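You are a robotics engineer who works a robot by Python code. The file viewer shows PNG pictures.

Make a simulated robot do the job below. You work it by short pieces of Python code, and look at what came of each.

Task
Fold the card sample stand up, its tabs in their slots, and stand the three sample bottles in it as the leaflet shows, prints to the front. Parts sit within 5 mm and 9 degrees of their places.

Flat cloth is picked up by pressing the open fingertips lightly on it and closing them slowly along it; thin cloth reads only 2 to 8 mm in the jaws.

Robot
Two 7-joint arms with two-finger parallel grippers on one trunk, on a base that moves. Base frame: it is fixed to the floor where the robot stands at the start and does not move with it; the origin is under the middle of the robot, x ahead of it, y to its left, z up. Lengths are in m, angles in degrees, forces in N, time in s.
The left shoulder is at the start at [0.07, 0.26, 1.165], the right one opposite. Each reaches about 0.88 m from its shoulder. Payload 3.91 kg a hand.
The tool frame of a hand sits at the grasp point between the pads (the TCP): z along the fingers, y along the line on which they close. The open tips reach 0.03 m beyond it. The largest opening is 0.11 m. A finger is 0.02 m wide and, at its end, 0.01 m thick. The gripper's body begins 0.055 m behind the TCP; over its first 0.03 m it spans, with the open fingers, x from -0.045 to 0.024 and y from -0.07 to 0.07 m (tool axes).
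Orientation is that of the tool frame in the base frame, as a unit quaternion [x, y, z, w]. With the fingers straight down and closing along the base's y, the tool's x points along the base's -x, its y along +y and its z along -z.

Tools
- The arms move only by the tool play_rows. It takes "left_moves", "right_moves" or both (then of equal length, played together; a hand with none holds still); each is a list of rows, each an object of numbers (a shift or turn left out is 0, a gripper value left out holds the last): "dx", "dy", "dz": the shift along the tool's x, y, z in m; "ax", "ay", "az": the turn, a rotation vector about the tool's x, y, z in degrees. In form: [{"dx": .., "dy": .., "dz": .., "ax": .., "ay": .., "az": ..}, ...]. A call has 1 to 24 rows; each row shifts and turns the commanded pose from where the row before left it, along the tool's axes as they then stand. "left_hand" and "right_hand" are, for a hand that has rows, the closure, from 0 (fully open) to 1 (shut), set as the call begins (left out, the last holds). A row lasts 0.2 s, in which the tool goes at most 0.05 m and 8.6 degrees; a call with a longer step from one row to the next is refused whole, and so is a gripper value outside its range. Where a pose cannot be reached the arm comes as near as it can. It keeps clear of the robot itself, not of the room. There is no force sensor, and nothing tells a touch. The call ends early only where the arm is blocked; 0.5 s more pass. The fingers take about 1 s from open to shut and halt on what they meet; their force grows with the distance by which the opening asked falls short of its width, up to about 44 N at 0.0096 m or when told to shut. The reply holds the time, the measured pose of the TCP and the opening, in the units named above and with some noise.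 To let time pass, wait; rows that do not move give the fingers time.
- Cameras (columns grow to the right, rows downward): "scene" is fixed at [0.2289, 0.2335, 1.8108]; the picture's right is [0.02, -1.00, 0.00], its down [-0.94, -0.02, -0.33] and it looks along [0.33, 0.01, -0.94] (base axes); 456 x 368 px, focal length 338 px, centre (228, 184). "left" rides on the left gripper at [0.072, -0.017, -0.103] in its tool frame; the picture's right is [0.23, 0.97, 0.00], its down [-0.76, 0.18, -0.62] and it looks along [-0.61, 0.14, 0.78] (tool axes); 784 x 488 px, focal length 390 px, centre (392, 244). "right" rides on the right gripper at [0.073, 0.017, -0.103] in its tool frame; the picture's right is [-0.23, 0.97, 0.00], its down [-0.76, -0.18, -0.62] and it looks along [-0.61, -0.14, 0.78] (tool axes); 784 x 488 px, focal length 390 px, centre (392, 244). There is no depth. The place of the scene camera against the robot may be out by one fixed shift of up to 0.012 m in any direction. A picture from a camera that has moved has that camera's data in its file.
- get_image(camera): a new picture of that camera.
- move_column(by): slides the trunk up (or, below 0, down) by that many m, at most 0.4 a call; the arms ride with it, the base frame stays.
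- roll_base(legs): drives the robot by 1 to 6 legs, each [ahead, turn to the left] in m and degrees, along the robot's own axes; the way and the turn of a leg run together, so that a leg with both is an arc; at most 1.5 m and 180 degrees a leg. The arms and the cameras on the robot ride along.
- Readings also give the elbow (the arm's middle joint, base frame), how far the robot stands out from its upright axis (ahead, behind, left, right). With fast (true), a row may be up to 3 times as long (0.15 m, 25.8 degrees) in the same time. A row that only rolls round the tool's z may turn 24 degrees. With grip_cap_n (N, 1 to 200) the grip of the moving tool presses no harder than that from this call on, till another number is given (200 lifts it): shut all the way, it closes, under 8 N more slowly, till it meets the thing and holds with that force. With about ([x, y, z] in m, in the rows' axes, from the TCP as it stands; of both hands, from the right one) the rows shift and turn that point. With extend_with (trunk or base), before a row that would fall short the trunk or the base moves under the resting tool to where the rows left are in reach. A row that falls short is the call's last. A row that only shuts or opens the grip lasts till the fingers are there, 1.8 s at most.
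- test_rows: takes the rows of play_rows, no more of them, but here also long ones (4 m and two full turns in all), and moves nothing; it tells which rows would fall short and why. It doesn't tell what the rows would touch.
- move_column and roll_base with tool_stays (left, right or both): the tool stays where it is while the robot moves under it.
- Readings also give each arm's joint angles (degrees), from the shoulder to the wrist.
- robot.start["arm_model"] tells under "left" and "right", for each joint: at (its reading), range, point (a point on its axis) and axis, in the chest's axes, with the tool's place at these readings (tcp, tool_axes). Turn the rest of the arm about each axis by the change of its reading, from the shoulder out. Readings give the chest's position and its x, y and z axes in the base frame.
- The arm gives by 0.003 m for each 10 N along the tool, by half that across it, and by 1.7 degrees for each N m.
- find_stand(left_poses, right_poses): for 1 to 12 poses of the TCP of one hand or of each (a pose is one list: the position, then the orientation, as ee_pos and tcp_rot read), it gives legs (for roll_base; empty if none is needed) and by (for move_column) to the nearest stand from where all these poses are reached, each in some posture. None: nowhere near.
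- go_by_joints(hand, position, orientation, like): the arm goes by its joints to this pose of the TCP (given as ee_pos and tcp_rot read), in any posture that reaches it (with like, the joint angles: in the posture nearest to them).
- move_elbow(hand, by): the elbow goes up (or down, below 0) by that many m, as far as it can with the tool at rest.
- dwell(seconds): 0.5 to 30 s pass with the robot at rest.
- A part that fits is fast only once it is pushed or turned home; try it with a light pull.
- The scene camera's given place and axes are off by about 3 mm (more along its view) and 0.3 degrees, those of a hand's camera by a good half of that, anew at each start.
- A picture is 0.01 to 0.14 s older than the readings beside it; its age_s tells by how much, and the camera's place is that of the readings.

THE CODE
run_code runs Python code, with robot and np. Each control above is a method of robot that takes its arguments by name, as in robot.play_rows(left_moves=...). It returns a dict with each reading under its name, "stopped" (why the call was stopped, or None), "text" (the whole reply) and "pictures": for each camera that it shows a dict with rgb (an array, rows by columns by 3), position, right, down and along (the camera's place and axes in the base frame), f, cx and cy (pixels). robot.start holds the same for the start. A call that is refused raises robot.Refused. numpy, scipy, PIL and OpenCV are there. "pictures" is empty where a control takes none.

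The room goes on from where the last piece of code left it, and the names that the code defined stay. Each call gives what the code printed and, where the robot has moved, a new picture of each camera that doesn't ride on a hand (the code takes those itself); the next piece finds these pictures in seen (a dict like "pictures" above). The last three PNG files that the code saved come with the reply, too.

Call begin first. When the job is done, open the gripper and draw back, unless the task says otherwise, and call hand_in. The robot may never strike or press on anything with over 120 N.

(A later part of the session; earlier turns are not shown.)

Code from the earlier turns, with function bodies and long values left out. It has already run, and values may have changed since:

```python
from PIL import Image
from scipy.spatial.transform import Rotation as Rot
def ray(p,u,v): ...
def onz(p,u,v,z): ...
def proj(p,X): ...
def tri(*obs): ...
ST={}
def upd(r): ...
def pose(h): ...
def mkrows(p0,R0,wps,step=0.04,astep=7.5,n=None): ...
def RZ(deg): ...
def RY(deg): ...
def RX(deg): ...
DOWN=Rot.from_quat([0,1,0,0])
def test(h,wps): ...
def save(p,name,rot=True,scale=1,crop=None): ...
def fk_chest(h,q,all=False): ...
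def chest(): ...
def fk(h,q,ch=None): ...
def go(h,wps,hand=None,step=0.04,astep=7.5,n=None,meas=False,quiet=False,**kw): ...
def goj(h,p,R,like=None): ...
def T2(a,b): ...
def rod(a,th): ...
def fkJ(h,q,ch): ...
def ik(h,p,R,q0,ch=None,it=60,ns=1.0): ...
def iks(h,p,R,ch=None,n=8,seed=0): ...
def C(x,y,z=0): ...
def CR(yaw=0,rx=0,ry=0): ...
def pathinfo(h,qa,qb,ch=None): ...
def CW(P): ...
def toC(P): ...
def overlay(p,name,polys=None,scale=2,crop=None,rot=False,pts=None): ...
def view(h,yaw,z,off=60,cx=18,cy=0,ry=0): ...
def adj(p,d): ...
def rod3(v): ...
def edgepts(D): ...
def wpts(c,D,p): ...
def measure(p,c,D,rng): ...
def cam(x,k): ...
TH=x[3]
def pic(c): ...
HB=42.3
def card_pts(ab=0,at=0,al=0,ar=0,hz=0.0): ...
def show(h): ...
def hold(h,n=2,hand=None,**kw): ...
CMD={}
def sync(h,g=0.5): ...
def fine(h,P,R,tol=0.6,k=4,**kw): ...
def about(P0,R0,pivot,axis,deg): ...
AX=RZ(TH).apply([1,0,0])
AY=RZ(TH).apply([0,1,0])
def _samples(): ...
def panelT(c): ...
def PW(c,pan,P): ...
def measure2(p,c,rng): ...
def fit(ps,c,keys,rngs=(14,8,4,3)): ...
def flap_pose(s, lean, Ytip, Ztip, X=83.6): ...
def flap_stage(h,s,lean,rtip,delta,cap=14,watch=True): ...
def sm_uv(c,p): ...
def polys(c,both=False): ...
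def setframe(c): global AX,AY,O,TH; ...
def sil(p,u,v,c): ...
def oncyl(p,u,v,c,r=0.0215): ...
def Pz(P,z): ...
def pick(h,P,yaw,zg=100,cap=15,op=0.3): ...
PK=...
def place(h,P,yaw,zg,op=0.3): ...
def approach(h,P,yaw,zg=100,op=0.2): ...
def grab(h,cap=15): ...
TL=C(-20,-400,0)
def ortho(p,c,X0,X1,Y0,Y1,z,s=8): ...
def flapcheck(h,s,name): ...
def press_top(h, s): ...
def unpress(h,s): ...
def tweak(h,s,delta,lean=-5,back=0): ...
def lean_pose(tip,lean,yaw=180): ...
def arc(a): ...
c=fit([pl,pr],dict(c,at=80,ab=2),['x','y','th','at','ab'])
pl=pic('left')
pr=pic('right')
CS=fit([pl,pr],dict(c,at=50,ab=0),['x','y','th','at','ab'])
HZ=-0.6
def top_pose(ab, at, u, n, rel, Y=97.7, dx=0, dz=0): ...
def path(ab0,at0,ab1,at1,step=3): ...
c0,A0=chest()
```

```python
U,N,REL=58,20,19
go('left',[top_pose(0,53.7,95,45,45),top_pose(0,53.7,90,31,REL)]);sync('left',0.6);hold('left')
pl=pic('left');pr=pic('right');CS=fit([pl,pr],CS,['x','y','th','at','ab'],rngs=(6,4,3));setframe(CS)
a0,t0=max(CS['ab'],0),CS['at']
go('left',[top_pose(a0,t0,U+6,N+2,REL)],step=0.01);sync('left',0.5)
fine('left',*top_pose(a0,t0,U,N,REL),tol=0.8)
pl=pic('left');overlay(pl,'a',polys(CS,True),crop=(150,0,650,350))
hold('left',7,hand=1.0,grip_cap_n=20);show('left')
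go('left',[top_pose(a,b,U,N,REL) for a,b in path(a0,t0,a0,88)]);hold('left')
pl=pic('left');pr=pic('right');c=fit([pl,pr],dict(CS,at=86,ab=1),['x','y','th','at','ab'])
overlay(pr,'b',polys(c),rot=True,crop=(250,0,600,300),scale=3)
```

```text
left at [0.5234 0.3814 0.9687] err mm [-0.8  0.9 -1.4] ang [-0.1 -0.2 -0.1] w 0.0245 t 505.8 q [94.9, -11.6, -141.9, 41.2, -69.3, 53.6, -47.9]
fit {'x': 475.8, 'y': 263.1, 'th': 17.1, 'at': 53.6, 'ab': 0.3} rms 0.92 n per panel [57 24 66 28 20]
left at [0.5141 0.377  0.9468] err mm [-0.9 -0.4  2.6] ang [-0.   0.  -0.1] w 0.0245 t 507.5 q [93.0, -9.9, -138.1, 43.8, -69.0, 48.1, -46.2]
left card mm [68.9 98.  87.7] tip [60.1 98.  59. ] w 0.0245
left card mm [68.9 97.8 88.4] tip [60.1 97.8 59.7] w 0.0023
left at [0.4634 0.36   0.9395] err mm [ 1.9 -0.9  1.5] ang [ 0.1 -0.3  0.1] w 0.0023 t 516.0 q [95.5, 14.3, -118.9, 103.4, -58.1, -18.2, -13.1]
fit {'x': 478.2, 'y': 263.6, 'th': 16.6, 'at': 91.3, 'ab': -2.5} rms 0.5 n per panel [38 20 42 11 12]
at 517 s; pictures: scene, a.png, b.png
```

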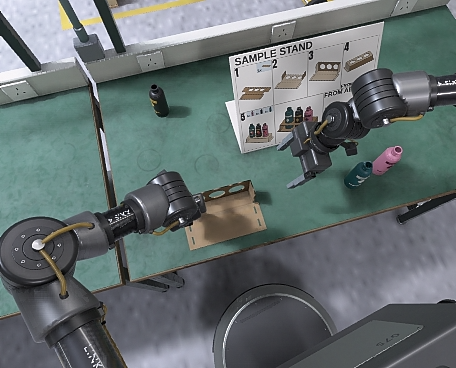

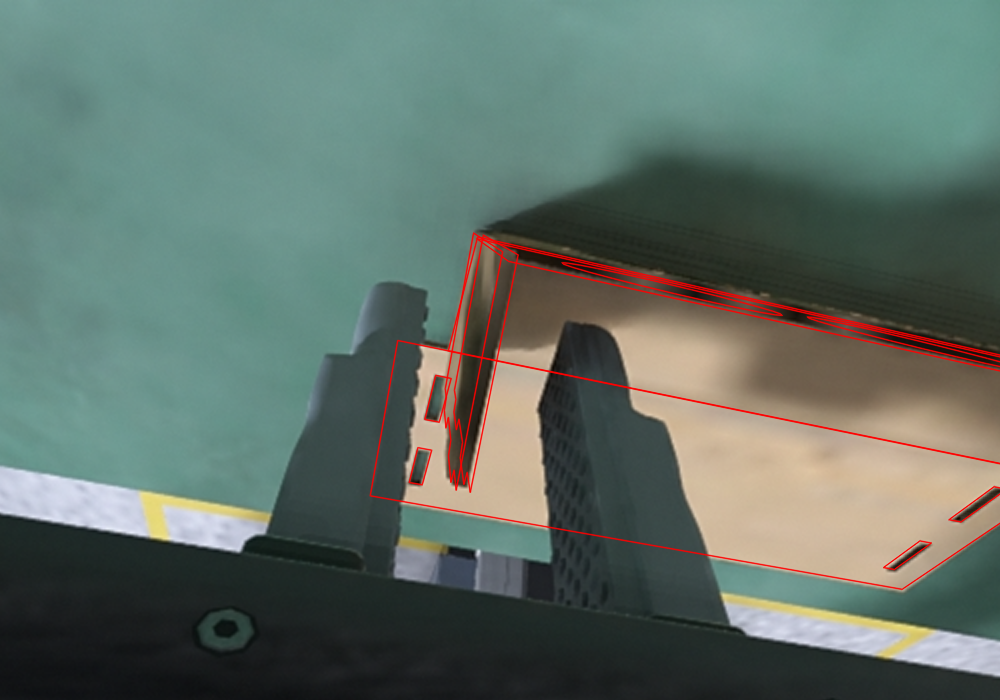

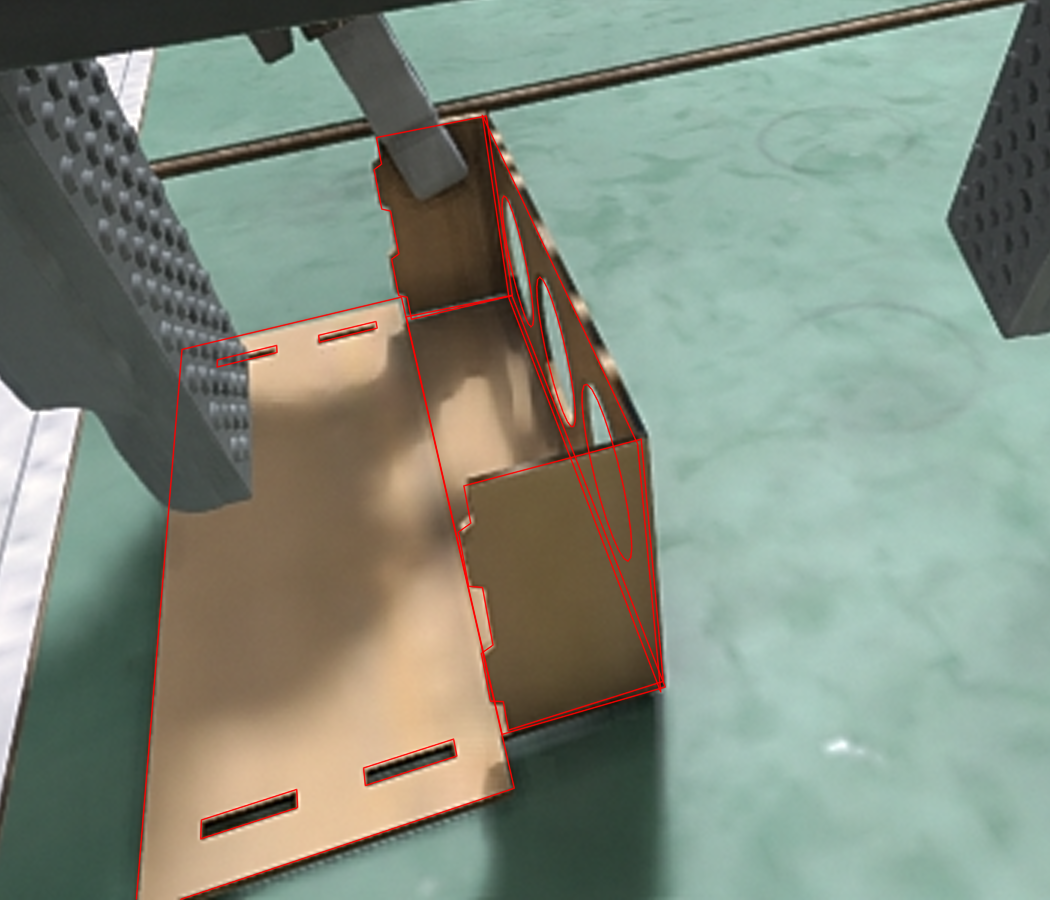

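```python
go('left',[top_pose(a,89,U,N,REL) for a in np.arange(2.5,31,2.5)]);hold('left')
pl=pic('left');pr=pic('right');c=fit([pl,pr],dict(c,at=89,ab=30),['x','y','th','at','ab'])
overlay(pr,'a',polys(c),rot=True,crop=(250,0,600,300),scale=3)
print(test('left',[top_pose(a,89,U,N,REL) for a in range(33,58,3)]))
print(ST['left_elbow'],toC(ST['left_elbow']))
```

```text
left at [0.4169 0.3466 0.9333] err mm [-0.3 -0.7  0.4] ang [-0.   0.4  0. ] w 0.0023 t 519.2 q [89.0, 7.8, -128.7, 123.2, -74.5, -67.3, 22.9]
fit {'x': 476.1, 'y': 261.1, 'th': 17.5, 'at': 89.3, 'ab': 27.4} rms 0.73 n per panel [17 13 28  8 11]
left hand would fall short: row 2, 3, 4, 5, 6, 7, 8, 9 (row 2: joint 3, 5 at its end (1 is at the shoulder); short by 0.004 m and 2.0 degrees; another posture of the arm reaches the last pose; with extend_with the robot looks for a place from which the rows are in reach)
[0.3031, 0.4779, 1.2579] [-101.8988  256.0891  406.7   ]
at 520 s; pictures: scene, a.png
```

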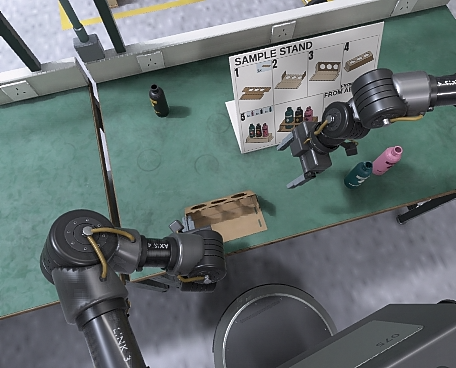

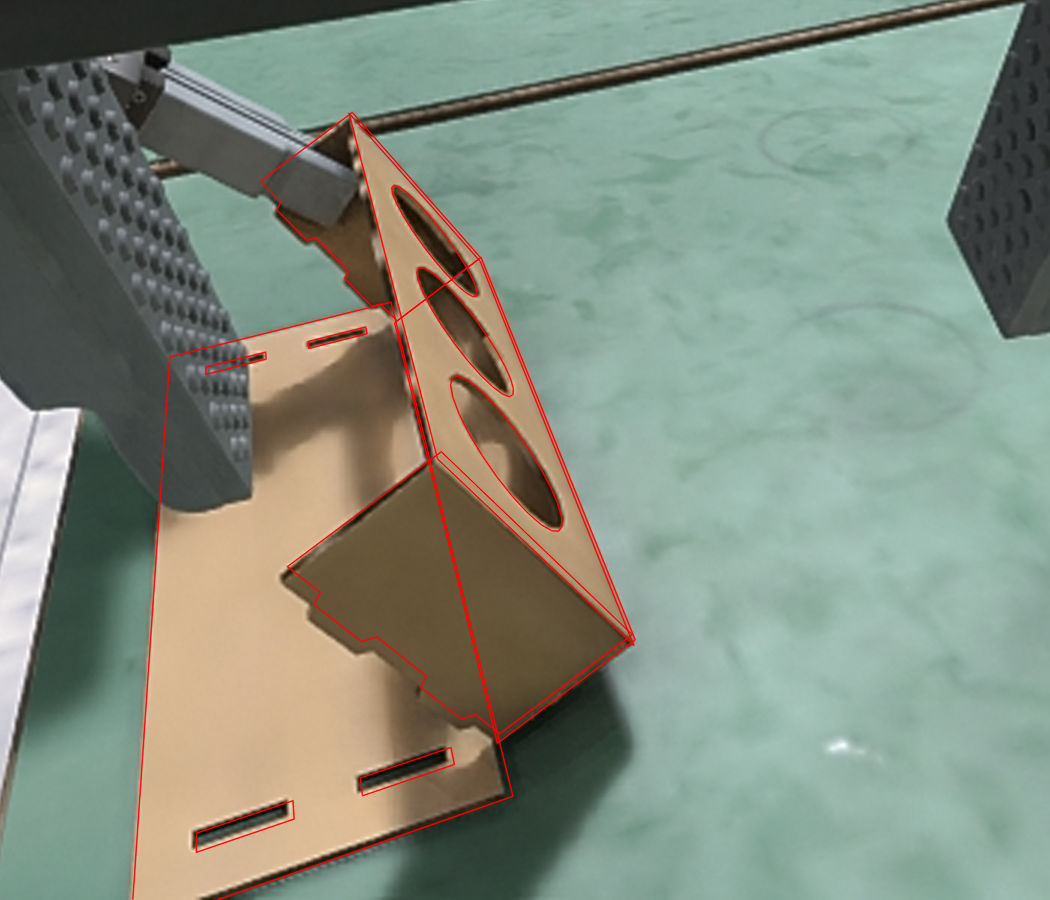

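```python
c2=fit([pl,pr],c,['x','y','z','th','ry','at','ab','ar'],rngs=(8,6,4,3))
overlay(pr,'a',polys(c2,True),rot=True,crop=(250,0,600,300),scale=3)
r=upd(robot.move_elbow(hand='left',by=-0.12));print(r['text'])
print(test('left',[top_pose(a,89,U,N,REL) for a in range(33,58,3)]))
```

```text
fit {'x': 476.6, 'y': 261.1, 'z': 854.6, 'th': 17.3, 'ry': -0.8, 'at': 94.7, 'ab': 22.8, 'ar': 91.2} rms 0.73 n per panel [35 28 25  3  9]
t: 520.7
left_ee_pos: [0.4167, 0.3462, 0.933]
left_tcp_rot: [0.904, 0.136, 0.401, -0.061]
left_gripper_width: 0.0023
left_joint angles: [83.6, 11.8, -120.4, 122.9, -82.1, -68.8, 20.5]
left_elbow: [0.2861, 0.4978, 1.2291]
left hand out of reach, approached as far as the arm can: row 1
right_ee_pos: [0.5544, 0.0895, 1.0416]
right_tcp_rot: [0.759, -0.614, -0.169, -0.137]
right_gripper_width: 0.0936
right_joint angles: [98.3, 42.5, -103.4, 117.0, -55.1, 2.2, 90.1]
right_elbow: [0.5887, -0.2514, 1.3213]
trunk travel left (down, up): [-0.795, 0.145]
robot x, y, heading: [0.035, 0.0142, 27.3]
stands out: [0.556, 0.284, 0.389, 0.566]
chest position: [0.0367, 0.0175, 1.2868]
chest axes: [[0.8888, 0.4582, 0.0001], [-0.4582, 0.8888, 0.0006], [0.0002, -0.0006, 1.0]]
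left hand would fall short: row 2, 3, 4, 5, 6, 7, 8, 9 (row 2: joint 3, 5 at its end (1 is at the shoulder); short by 0.003 m and 2.0 degrees; another posture of the arm reaches the last pose; with extend_with the robot looks for a place from which the rows are in reach)
at 521 s; pictures: scene, a.png
```

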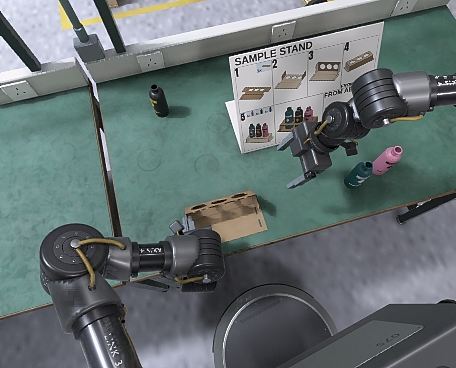

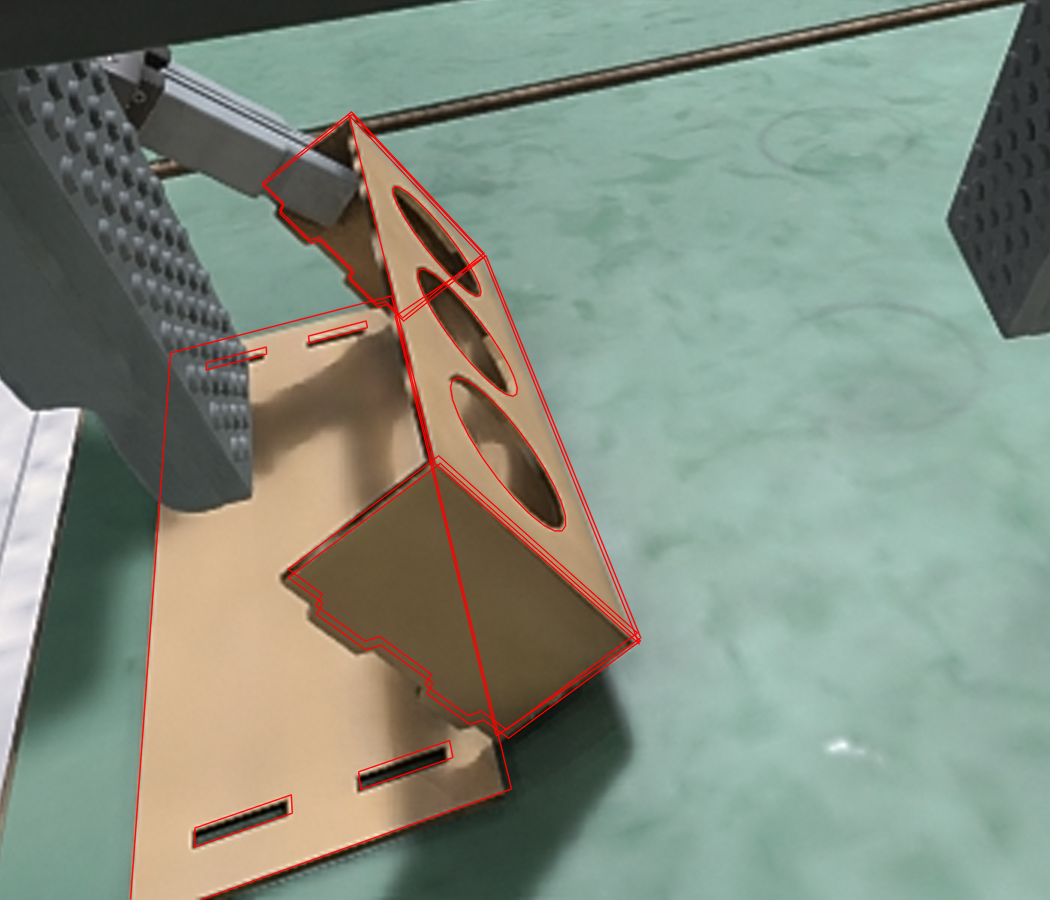

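```python
for DX in (30,45,60):
    wp=[top_pose(30,89,U,N,REL,dx=DX)]+[top_pose(a,89,U,N,REL,dx=DX) for a in range(35,66,5)]
    print(DX,test('left',wp))
for DX in (0,30,45):
  for rel in (-26,-35):
    wp=[top_pose(40,60,62,25,rel,dx=DX)]+[top_pose(a,b,62,25,rel,dx=DX) for a,b in path(40,60,90,90,10)]
    print('final',DX,rel,test('left',wp))
```

```text
30 left hand would fall short: row 6, 7, 8 (row 6: the arm would meet the robot's body; short by 0.006 m and 4.0 degrees; another posture of the arm reaches the last pose; with extend_with the robot looks for a place from which the rows are in reach)
45 left hand would fall short: row 7, 8 (row 7: the arm would meet the robot's body; short by 0.007 m and 5.0 degrees; another posture of the arm reaches the last pose; with extend_with the robot looks for a place from which the rows are in reach)
60 left hand would fall short: row 7, 8 (row 7: the arm would meet the robot's body; short by 0.004 m and 3.0 degrees; another posture of the arm reaches the last pose; with extend_with the robot looks for a place from which the rows are in reach)
final 0 -26 left hand would fall short: row 8, 9 (row 8: joint 3, 5 at its end (1 is at the shoulder); short by 0.014 m and 8.0 degrees; another posture of the arm reaches the last pose; with extend_with the robot looks for a place from which the rows are in reach)
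final 0 -35 left hand would fall short: row 9 (row 9: joint 3, 5 at its end (1 is at the shoulder); short by 0.016 m and 10.0 degrees; another posture of the arm reaches the last pose; with extend_with the robot looks for a place from which the rows are in reach)
final 30 -26 left hand would fall short: row 8, 9 (row 8: joint 3, 5 at its end (1 is at the shoulder); short by 0.006 m and 4.0 degrees; another posture of the arm reaches the last pose; with extend_with the robot looks for a place from which the rows are in reach)
final 30 -35 every row is in reach
final 45 -26 every row is in reach
final 45 -35 every row is in reach
at 521 s; pictures: scene
```

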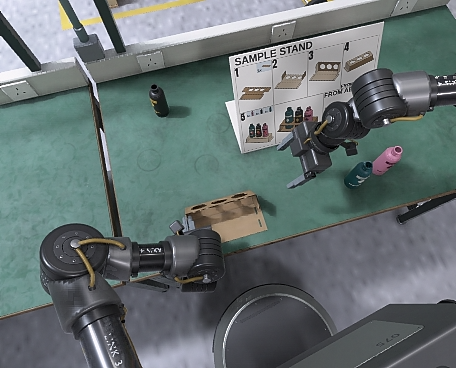

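```python
DX=42
go('left',[top_pose(30,89,U,N,REL,dx=DX,dz=-1)],step=0.005)
go('left',[top_pose(a,89,U,N,REL,dx=DX,dz=-1) for a in np.arange(32.5,53,2.5)]);hold('left')
c=dict(c);c['x']+=DX*AX[0];c['y']+=DX*AX[1]
pl=pic('left');pr=pic('right');c2=fit([pl,pr],dict(c,at=92,ab=48),['x','y','th','ry','z','at','ab'])
overlay(pr,'a',polys(c2,True),rot=True,crop=(200,0,550,300),scale=3)
overlay(pl,'b',polys(c2,True))
upd(robot.dwell(seconds=1.5))
```

```text
left at [0.4545 0.3592 0.933 ] err mm [-2.8 -0.4  1.1] ang [0.  0.2 0. ] w 0.0023 t 522.8 q [86.2, 17.3, -120.7, 116.5, -55.4, -64.6, -9.2]
left at [0.4294 0.3513 0.9142] err mm [-0.1  0.2  0.6] ang [ 0.4 -0.3  0.3] w 0.0023 t 525.0 q [80.4, 9.1, -137.8, 116.2, -46.1, -99.4, -1.2]
fit {'x': 515.9, 'y': 274.3, 'th': 17.4, 'ry': -0.6, 'z': 853.1, 'at': 92.3, 'ab': 48.9} rms 0.59 n per panel [52 28 32  5  7]
at 527 s; pictures: scene, a.png, b.png
```

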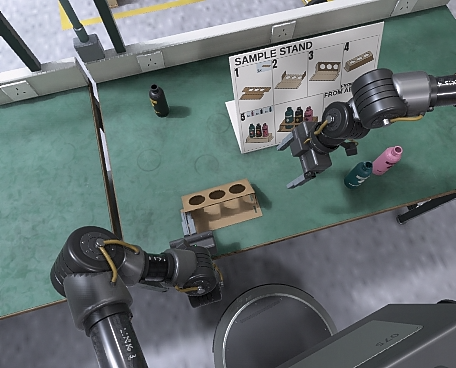

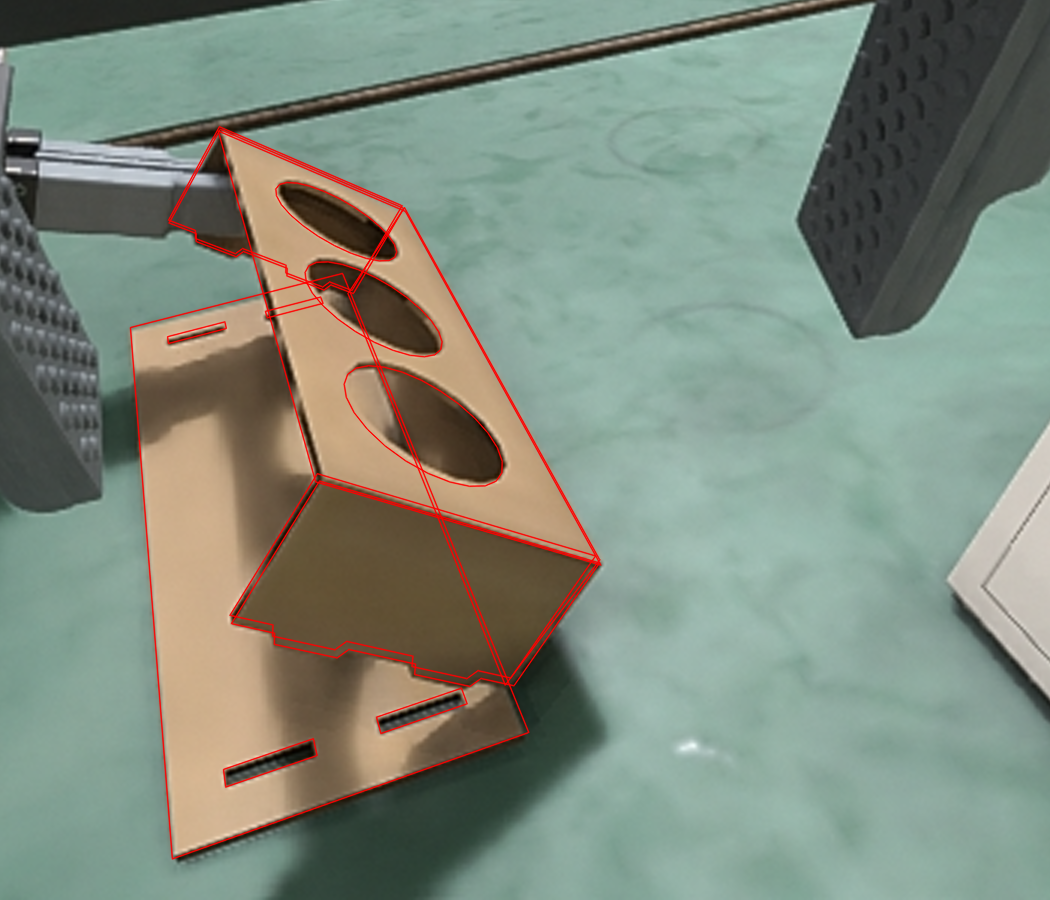

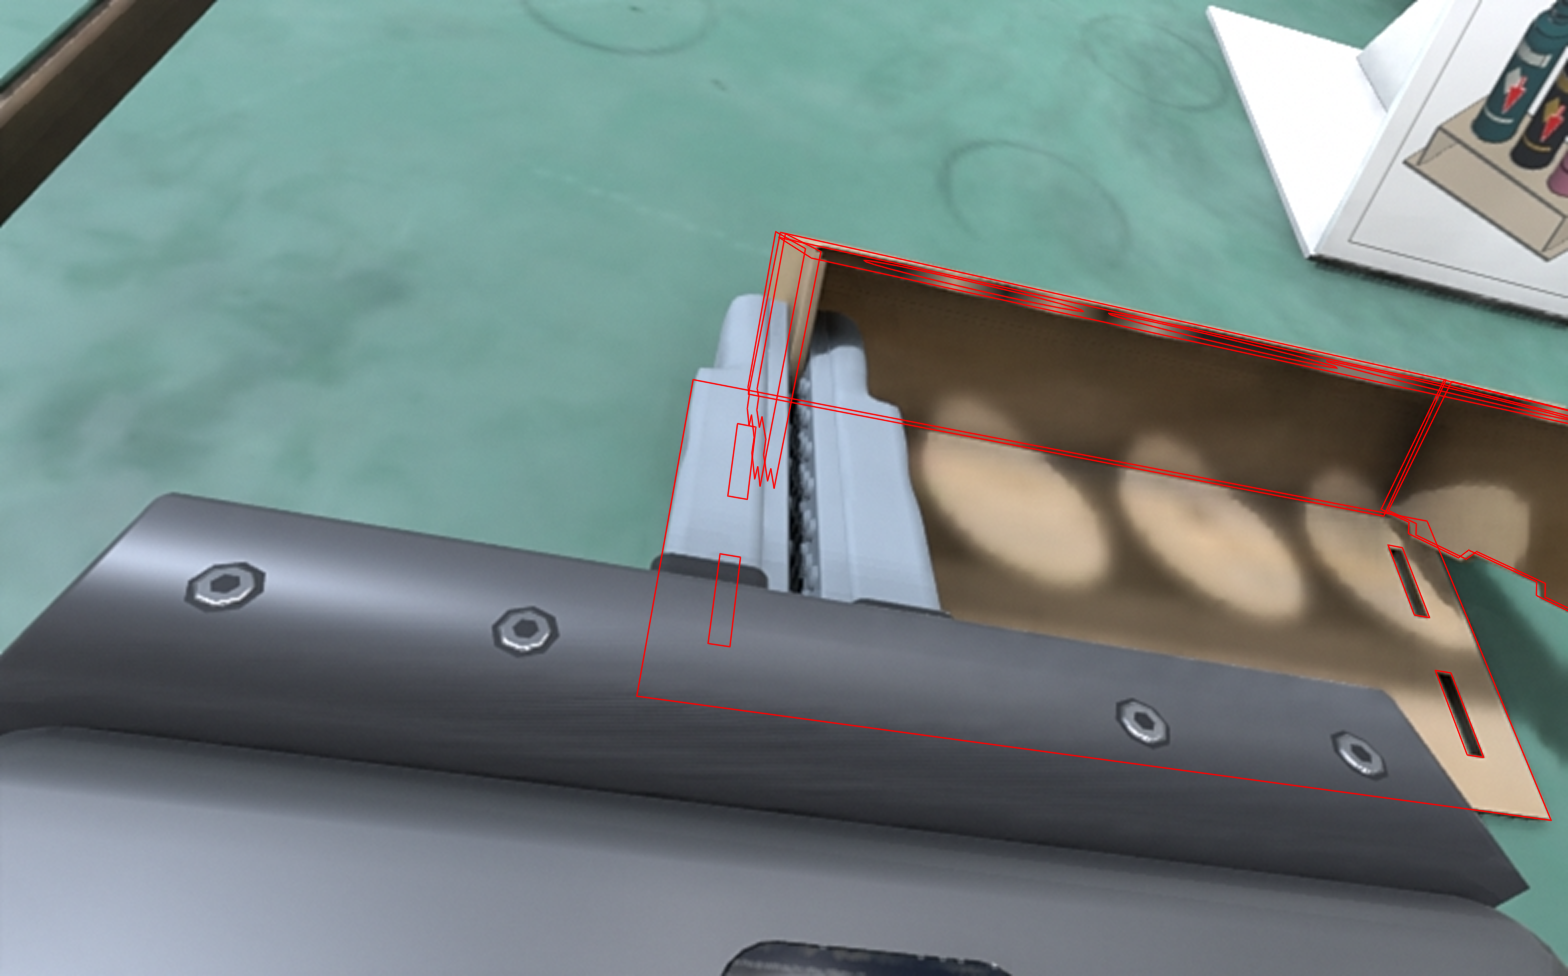

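```python
def lin(a0,t0,a1,t1,step=3):
    k=max(1,int(np.ceil(abs(a1-a0)+abs(t1-t0))/step));return list(zip(np.linspace(a0,a1,k+1)[1:],np.linspace(t0,t1,k+1)[1:]))
go('left',[top_pose(a,b,U,N,REL,dx=DX,dz=-1) for a,b in lin(52.5,89,27,64)]);hold('left')
pl=pic('left');pr=pic('right');c3=fit([pl,pr],dict(c2,at=64,ab=27),['x','y','th','ry','z','at','ab'])
hold('left',5,hand=0.78);upd(robot.dwell(seconds=1))
pl=pic('left');pr=pic('right');c4=fit([pl,pr],dict(c3,at=62,ab=23),['x','y','th','ry','z','at','ab'])
overlay(pr,'a',polys(c4,True),rot=True,crop=(200,0,550,300),scale=3)
overlay(pl,'b',polys(c4,True))
```

```text
left at [0.4905 0.3705 0.9529] err mm [-2.8 -0.2 -1.7] ang [ 0.  -0.3  0.1] w 0.0023 t 530.9 q [89.1, 17.0, -105.4, 98.1, -67.5, -22.0, -20.9]
fit {'x': 515.2, 'y': 273.9, 'th': 17.7, 'ry': 6.5, 'z': 851.4, 'at': 69.9, 'ab': 27.7} rms 0.63 n per panel [56 32 69 19 16]
fit {'x': 514.6, 'y': 274.1, 'th': 17.9, 'ry': 1.0, 'z': 851.0, 'at': 62.4, 'ab': 28.8} rms 0.46 n per panel [58 31 20  7  1]
at 534 s; pictures: scene, a.png, b.png
```

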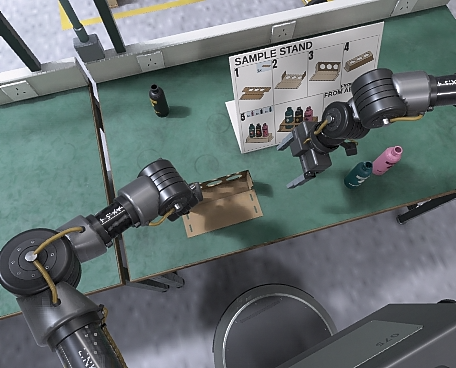

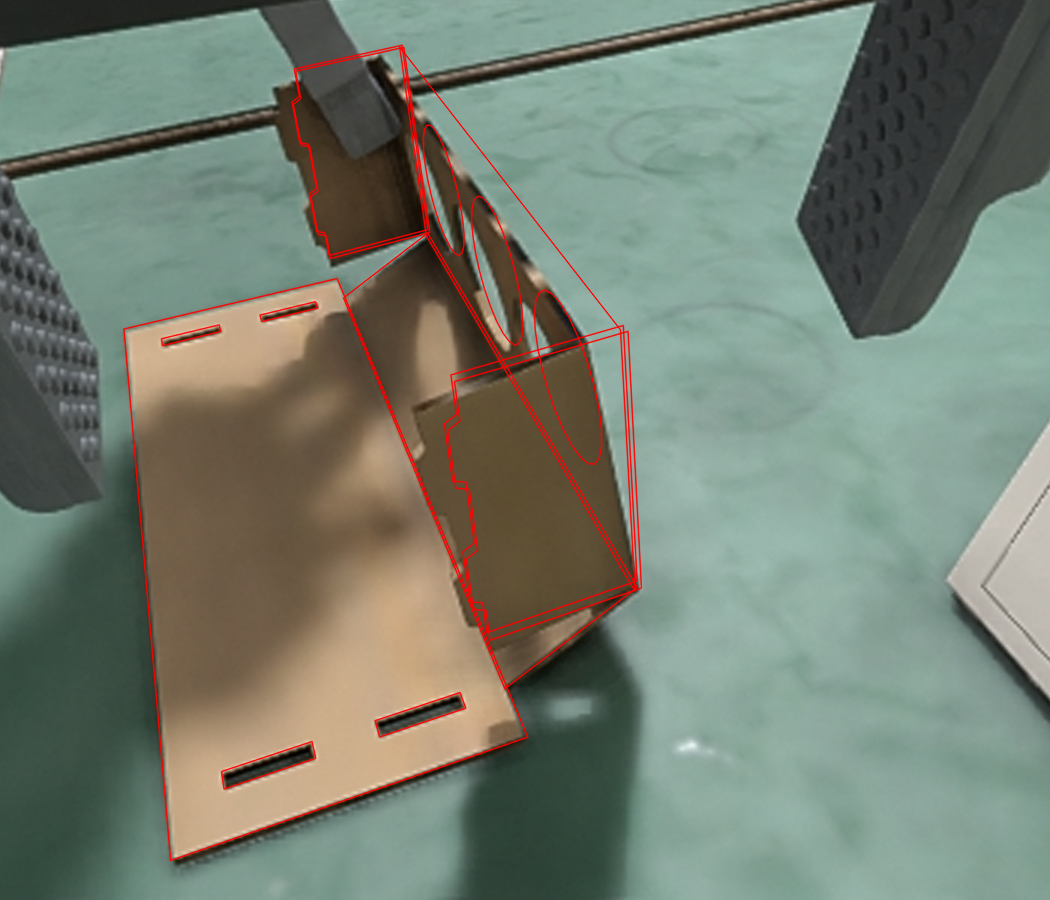

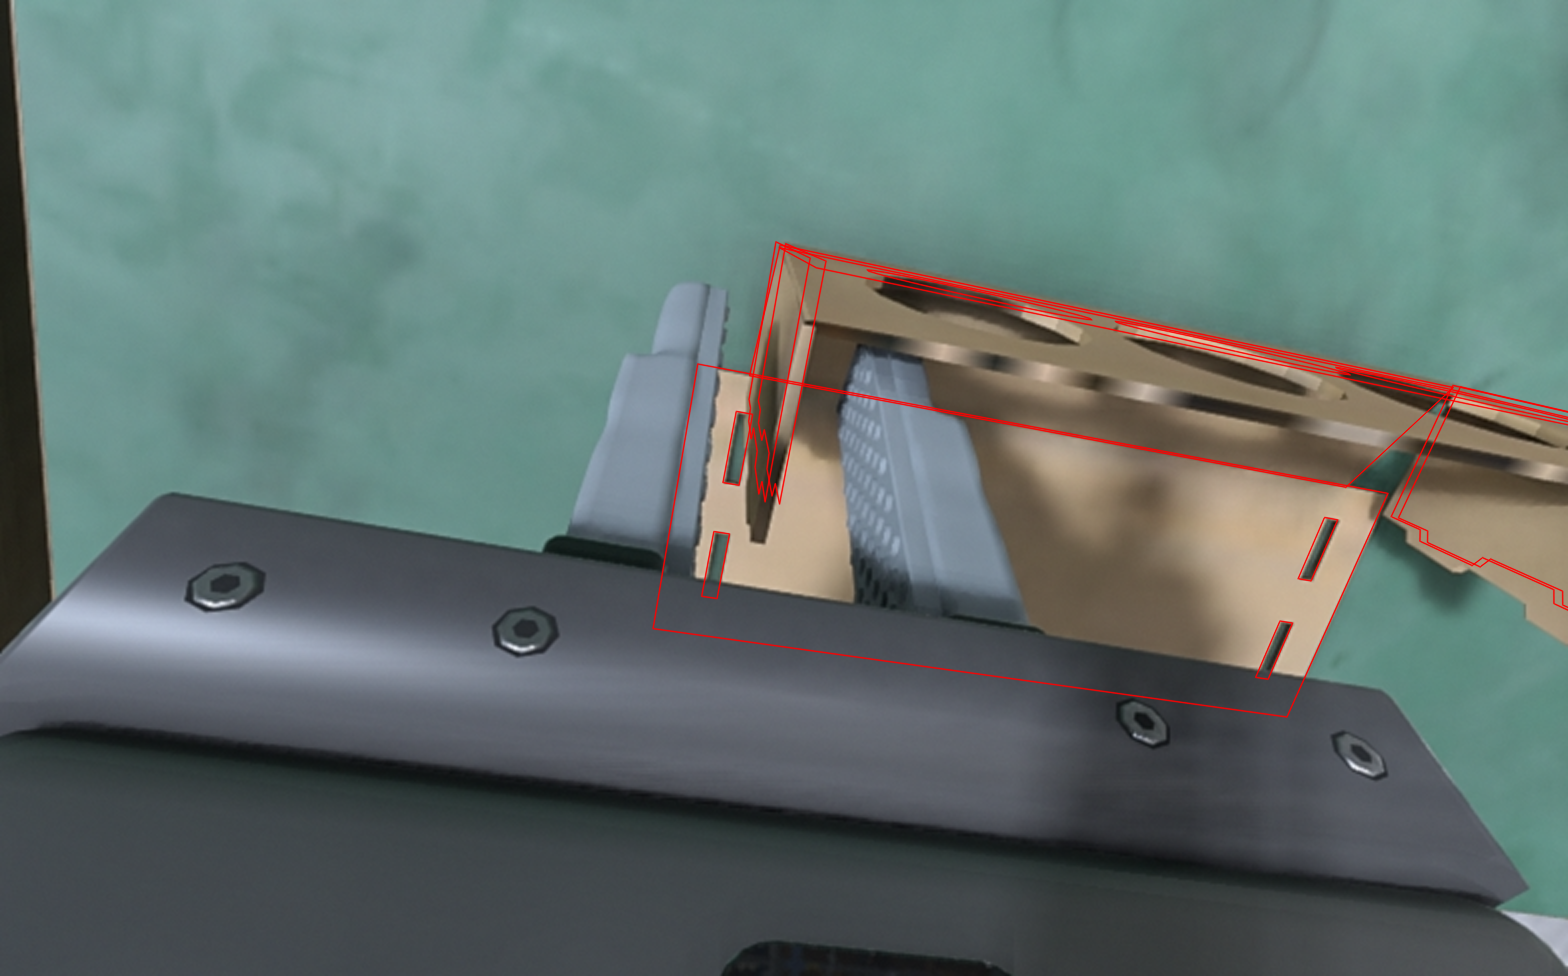

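```python
c4=fit([pl,pr],dict(c4,at=71,ab=28,ry=0,z=851.7),['x','y','th','at','ab'],rngs=(10,6,4,3))
CS=c4;setframe(CS)
P,R=CMD['left'];go('left',[(P-R.apply([0,0,0.06]),R)],step=0.015)
go('left',[(C(-75,81,140),Rot.from_rotvec(-AY*np.radians(55))*CR(180))],hand=0.1);sync('left',0.6);hold('left')
pl=pic('left');pr=pic('right');print(toC(pl['position']))
CS=fit([pl,pr],CS,['x','y','th','at','ab'],rngs=(6,4,3));setframe(CS)
overlay(pr,'a',polys(CS,True),rot=True,crop=(200,0,550,300),scale=3)
overlay(pl,'b',polys(CS,True))
```

```text
fit {'x': 514.7, 'y': 274.2, 'th': 17.8, 'at': 69.3, 'ab': 28.7} rms 0.58 n per panel [59 31 31 27 11]
left at [0.4714 0.3637 1.0108] err mm [-2.3 -1.  -0.2] ang [-0.  -0.4  0.1] w 0.024 t 535.4 q [97.4, 18.0, -105.8, 107.0, -70.8, -16.9, -12.2]
STOPPED None
t: 537.2
left_ee_pos: [0.4214, 0.33, 0.992]
left_tcp_rot: [0.884, 0.138, 0.441, -0.07]
left_gripper_width: 0.0991
left_joint angles: [103.6, -17.2, -146.4, 130.7, -84.4, -61.5, 67.5]
left_elbow: [0.3498, 0.3295, 1.3435]
left hand out of reach, approached as far as the arm can: row 5 (row 5: joint 3, 5 at its end (1 is at the shoulder); short by 0.004 m and 2.0 degrees)
right_ee_pos: [0.5544, 0.0905, 1.0415]
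right_tcp_rot: [0.759, -0.614, -0.169, -0.136]
right_gripper_width: 0.0936
right_joint angles: [98.4, 42.5, -103.4, 117.0, -55.2, 2.3, 90.2]
right_elbow: [0.5887, -0.2514, 1.3213]
left joints allow a turn about the tool's z of: [240.0, -100.0]
trunk travel left (down, up): [-0.795, 0.145]
robot x, y, heading: [0.035, 0.0142, 27.3]
stands out: [0.557, 0.284, 0.331, 0.566]
chest position: [0.0369, 0.0176, 1.2836]
chest axes: [[0.8887, 0.4584, -0.0003], [-0.4584, 0.8887, -0.0001], [0.0002, 0.0002, 1.0]]
Traceback (most recent call last):
  File "code68", line 4, in <module>
    go('left',[(C(-75,81,140),Rot.from_rotvec(-AY*np.radians(55))*CR(180))],hand=0.1);sync('left',0.6);hold('left')
    ~~^^^^^^^^^^^^^^^^^^^^^^^^^^^^^^^^^^^^^^^^^^^^^^^^^^^^^^^^^^^^^^^^^^^^^^^^^^^^^^^
  File "code6", line 10, in go
    print('STOPPED',r['stopped']); print(r['text']); CMD.pop(h,None); raise RuntimeError('short')
                                                                      ^^^^^^^^^^^^^^^^^^^^^^^^^^^
RuntimeError: short
at 537 s; pictures: scene
```

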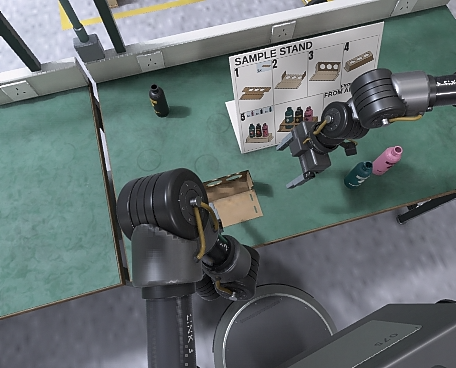

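```python
def flapcheck2(h,s,name,X=-15,Z=165,ry=0):
    R=RZ(TH+180)*RY(ry)*DOWN
    go(h,(C(X,s*81,Z),R));sync(h,0.6);upd(robot.dwell(seconds=.5))
    p=pic(h);print('cam',toC(p['position']))
    c=fit([p],CS,['x','y','th'],rngs=(6,4,3))
    zt=(PW(c,2,[123,0,40])[2]*1000-c['z'])
    Y0,Y1=sorted([s*85,s*116]);S=12
    ims=[ortho(p,c,-80,0,Y0,Y1,0,S),ortho(p,c,-45,35,Y0,Y1,zt,S)]
    for im in ims:
        for y in (95,97.5,100):
            u=int(round((Y1-s*y)*S));im[::6,u]=(255,0,0)
    Image.fromarray(np.hstack(ims)).save(name+'.png');return c,p
go('left',[(C(-50,110,190),Rot.from_rotvec(-AY*np.radians(20))*CR(180))])
c,pl=flapcheck2('left',1,'a')
go('left',[(C(-20,230,200),CR(200))])
go('right',[(C(-20,-150,200),CR(130))])
c,pr=flapcheck2('right',-1,'b')
overlay(pr,'c',polys(c,True),crop=(100,0,600,330))
```

```text
left at [0.4325 0.3607 1.0404] err mm [-1.  -2.9 -0.8] ang [-0.2 -0.1  0. ] w 0.0991 t 538.6 q [111.8, 16.1, -120.9, 118.5, -58.5, -12.6, -0.8]
left at [0.4749 0.3441 1.0132] err mm [-0.8 -2.6 -3. ] ang [-0.1  0.5  0. ] w 0.0991 t 539.7 q [106.5, 7.1, -121.1, 91.3, -60.8, 16.0, -15.7]
cam [ 55.8551  94.1786 264.8388]
fit {'x': 514.1, 'y': 274.8, 'th': 17.8} rms 0.51 n per panel [38 13 10  0 15]
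left at [0.4275 0.4862 1.0494] err mm [ 2.1 -0.8 -1.8] ang [-0.1 -0.3 -0.1] w 0.0991 t 542.3 q [111.9, 25.3, -123.9, 94.8, -64.1, 17.6, -11.9]
right at [0.5424 0.1257 1.0524] err mm [0.9 0.5 1.2] ang [ 0.1  0.1 -0.2] w 0.0936 t 544.7 q [107.7, 18.4, -110.9, 106.2, -70.7, 12.0, 56.4]
right at [0.5227 0.1915 1.0156] err mm [-2.5 -0.9 -0.6] ang [ 0.2 -0.1  0. ] w 0.0936 t 546.9 q [105.8, 6.8, -116.4, 96.6, -63.8, 12.8, 8.7]
cam [ 57.1593 -99.1867 268.5927]
fit {'x': 515.6, 'y': 274.3, 'th': 17.7} rms 0.68 n per panel [43 14 10 18  5]
at 547 s; pictures: scene, a.png, b.png, c.png
```

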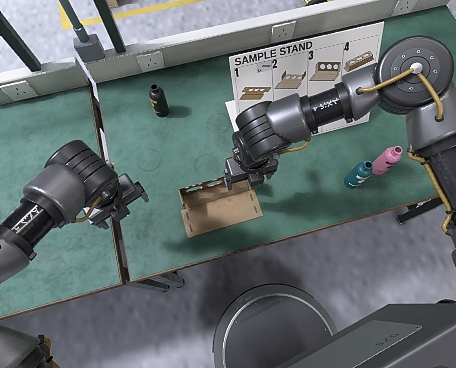

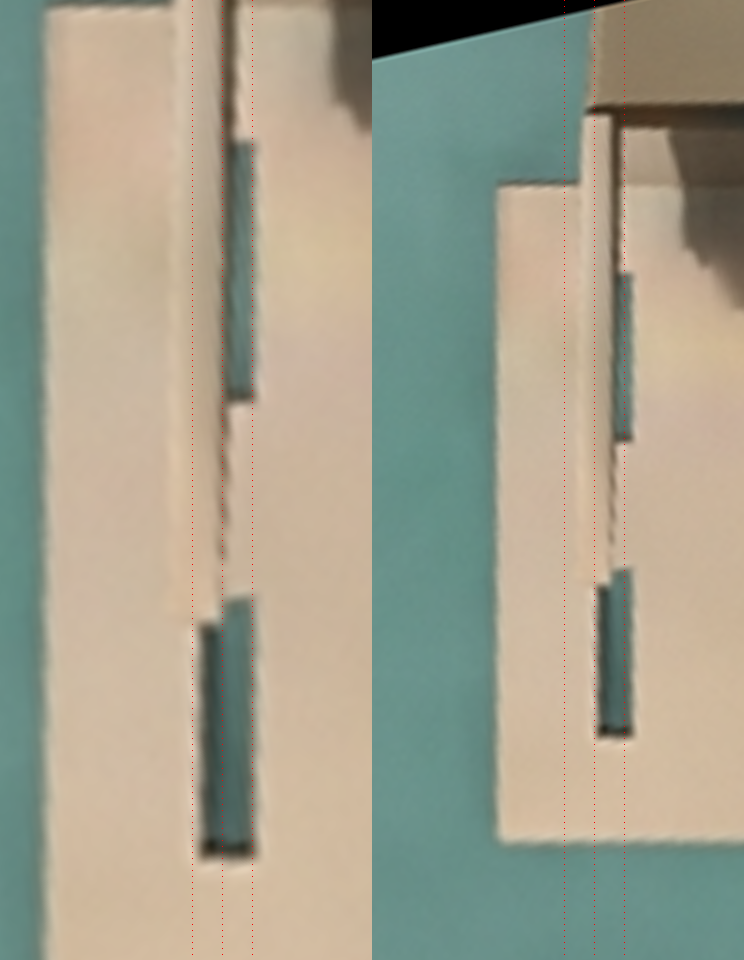

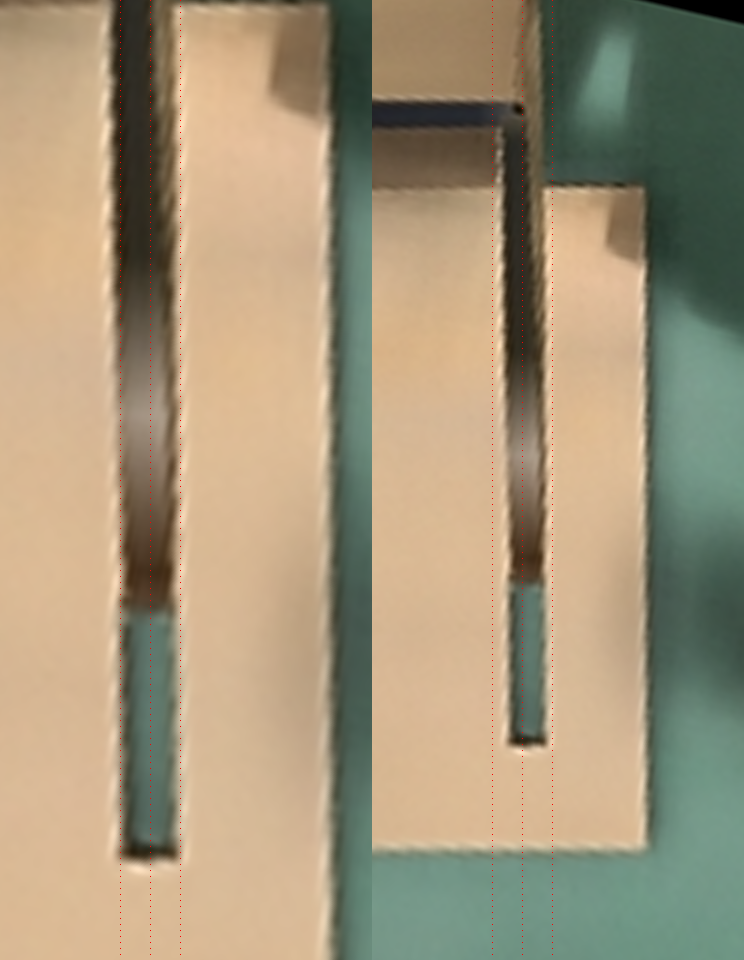

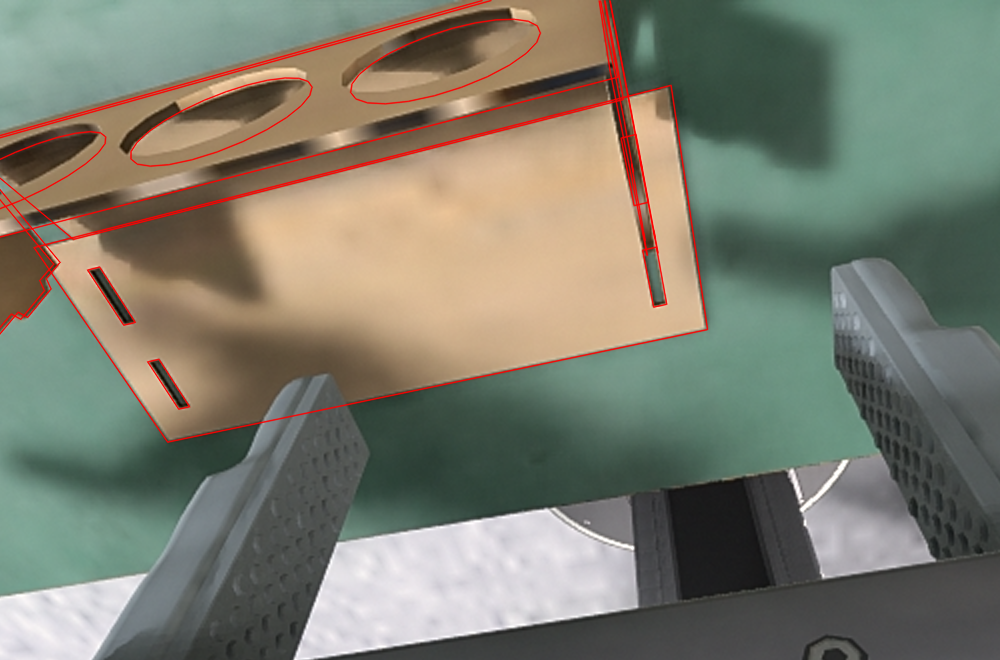

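```python
print(toC(TL),toC(PK))
wp=[(C(-30,-170,170),CR(110)),flap_pose(-1,-25,160,90,X=-30),flap_pose(-1,-42,150,36,X=-30)]
print(test('right',wp));go('right',wp,hand=0.0);sync('right',0.5)
U,N,REL=62,26,-26
a0,t0=CS['ab'],CS['at']
def back(PR,d): return (PR[0]-PR[1].apply([0,0,d/1000]),PR[1])
G=top_pose(a0,t0,U,N,REL)
print(test('left',[back(G,50),G]+[top_pose(a,b,U,N,REL) for a,b in path(a0,t0,90,90,10)]))
go('left',[back(G,50)],hand=0.8);sync('left',0.6);hold('left')
pl=pic('left');pr=pic('right');CS=fit([pl,pr],CS,['x','y','th','at','ab'],rngs=(6,4,3));setframe(CS)
overlay(pr,'a',polys(CS,True),rot=True)
overlay(pl,'b',polys(CS,True))
```

```text
[ -61.8387 -399.5299    0.    ] [ -43.8056 -489.9445    0.    ]
every row is in reach
right at [0.5398 0.1036 0.9119] err mm [1.7 0.6 2.4] ang [-0.2  0.2 -0. ] w 0.1094 t 551.5 q [75.1, 46.2, -105.2, 107.1, -29.5, 1.0, 62.7]
left hand would fall short: row 11, 12 (row 11: joint 3, 5 at its end (1 is at the shoulder); short by 0.005 m and 3.0 degrees; another posture of the arm reaches the last pose; with extend_with the robot looks for a place from which the rows are in reach)
left at [0.5115 0.3789 1.0063] err mm [0.6 3.4 1.5] ang [-0.  -0.  -0.3] w 0.0713 t 553.1 q [101.7, -8.1, -139.0, 52.6, -67.4, 52.8, -41.7]
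fit {'x': 514.0, 'y': 273.4, 'th': 17.6, 'at': 68.3, 'ab': 29.2} rms 0.74 n per panel [65 25 11 16 13]
at 555 s; pictures: scene, a.png, b.png
```

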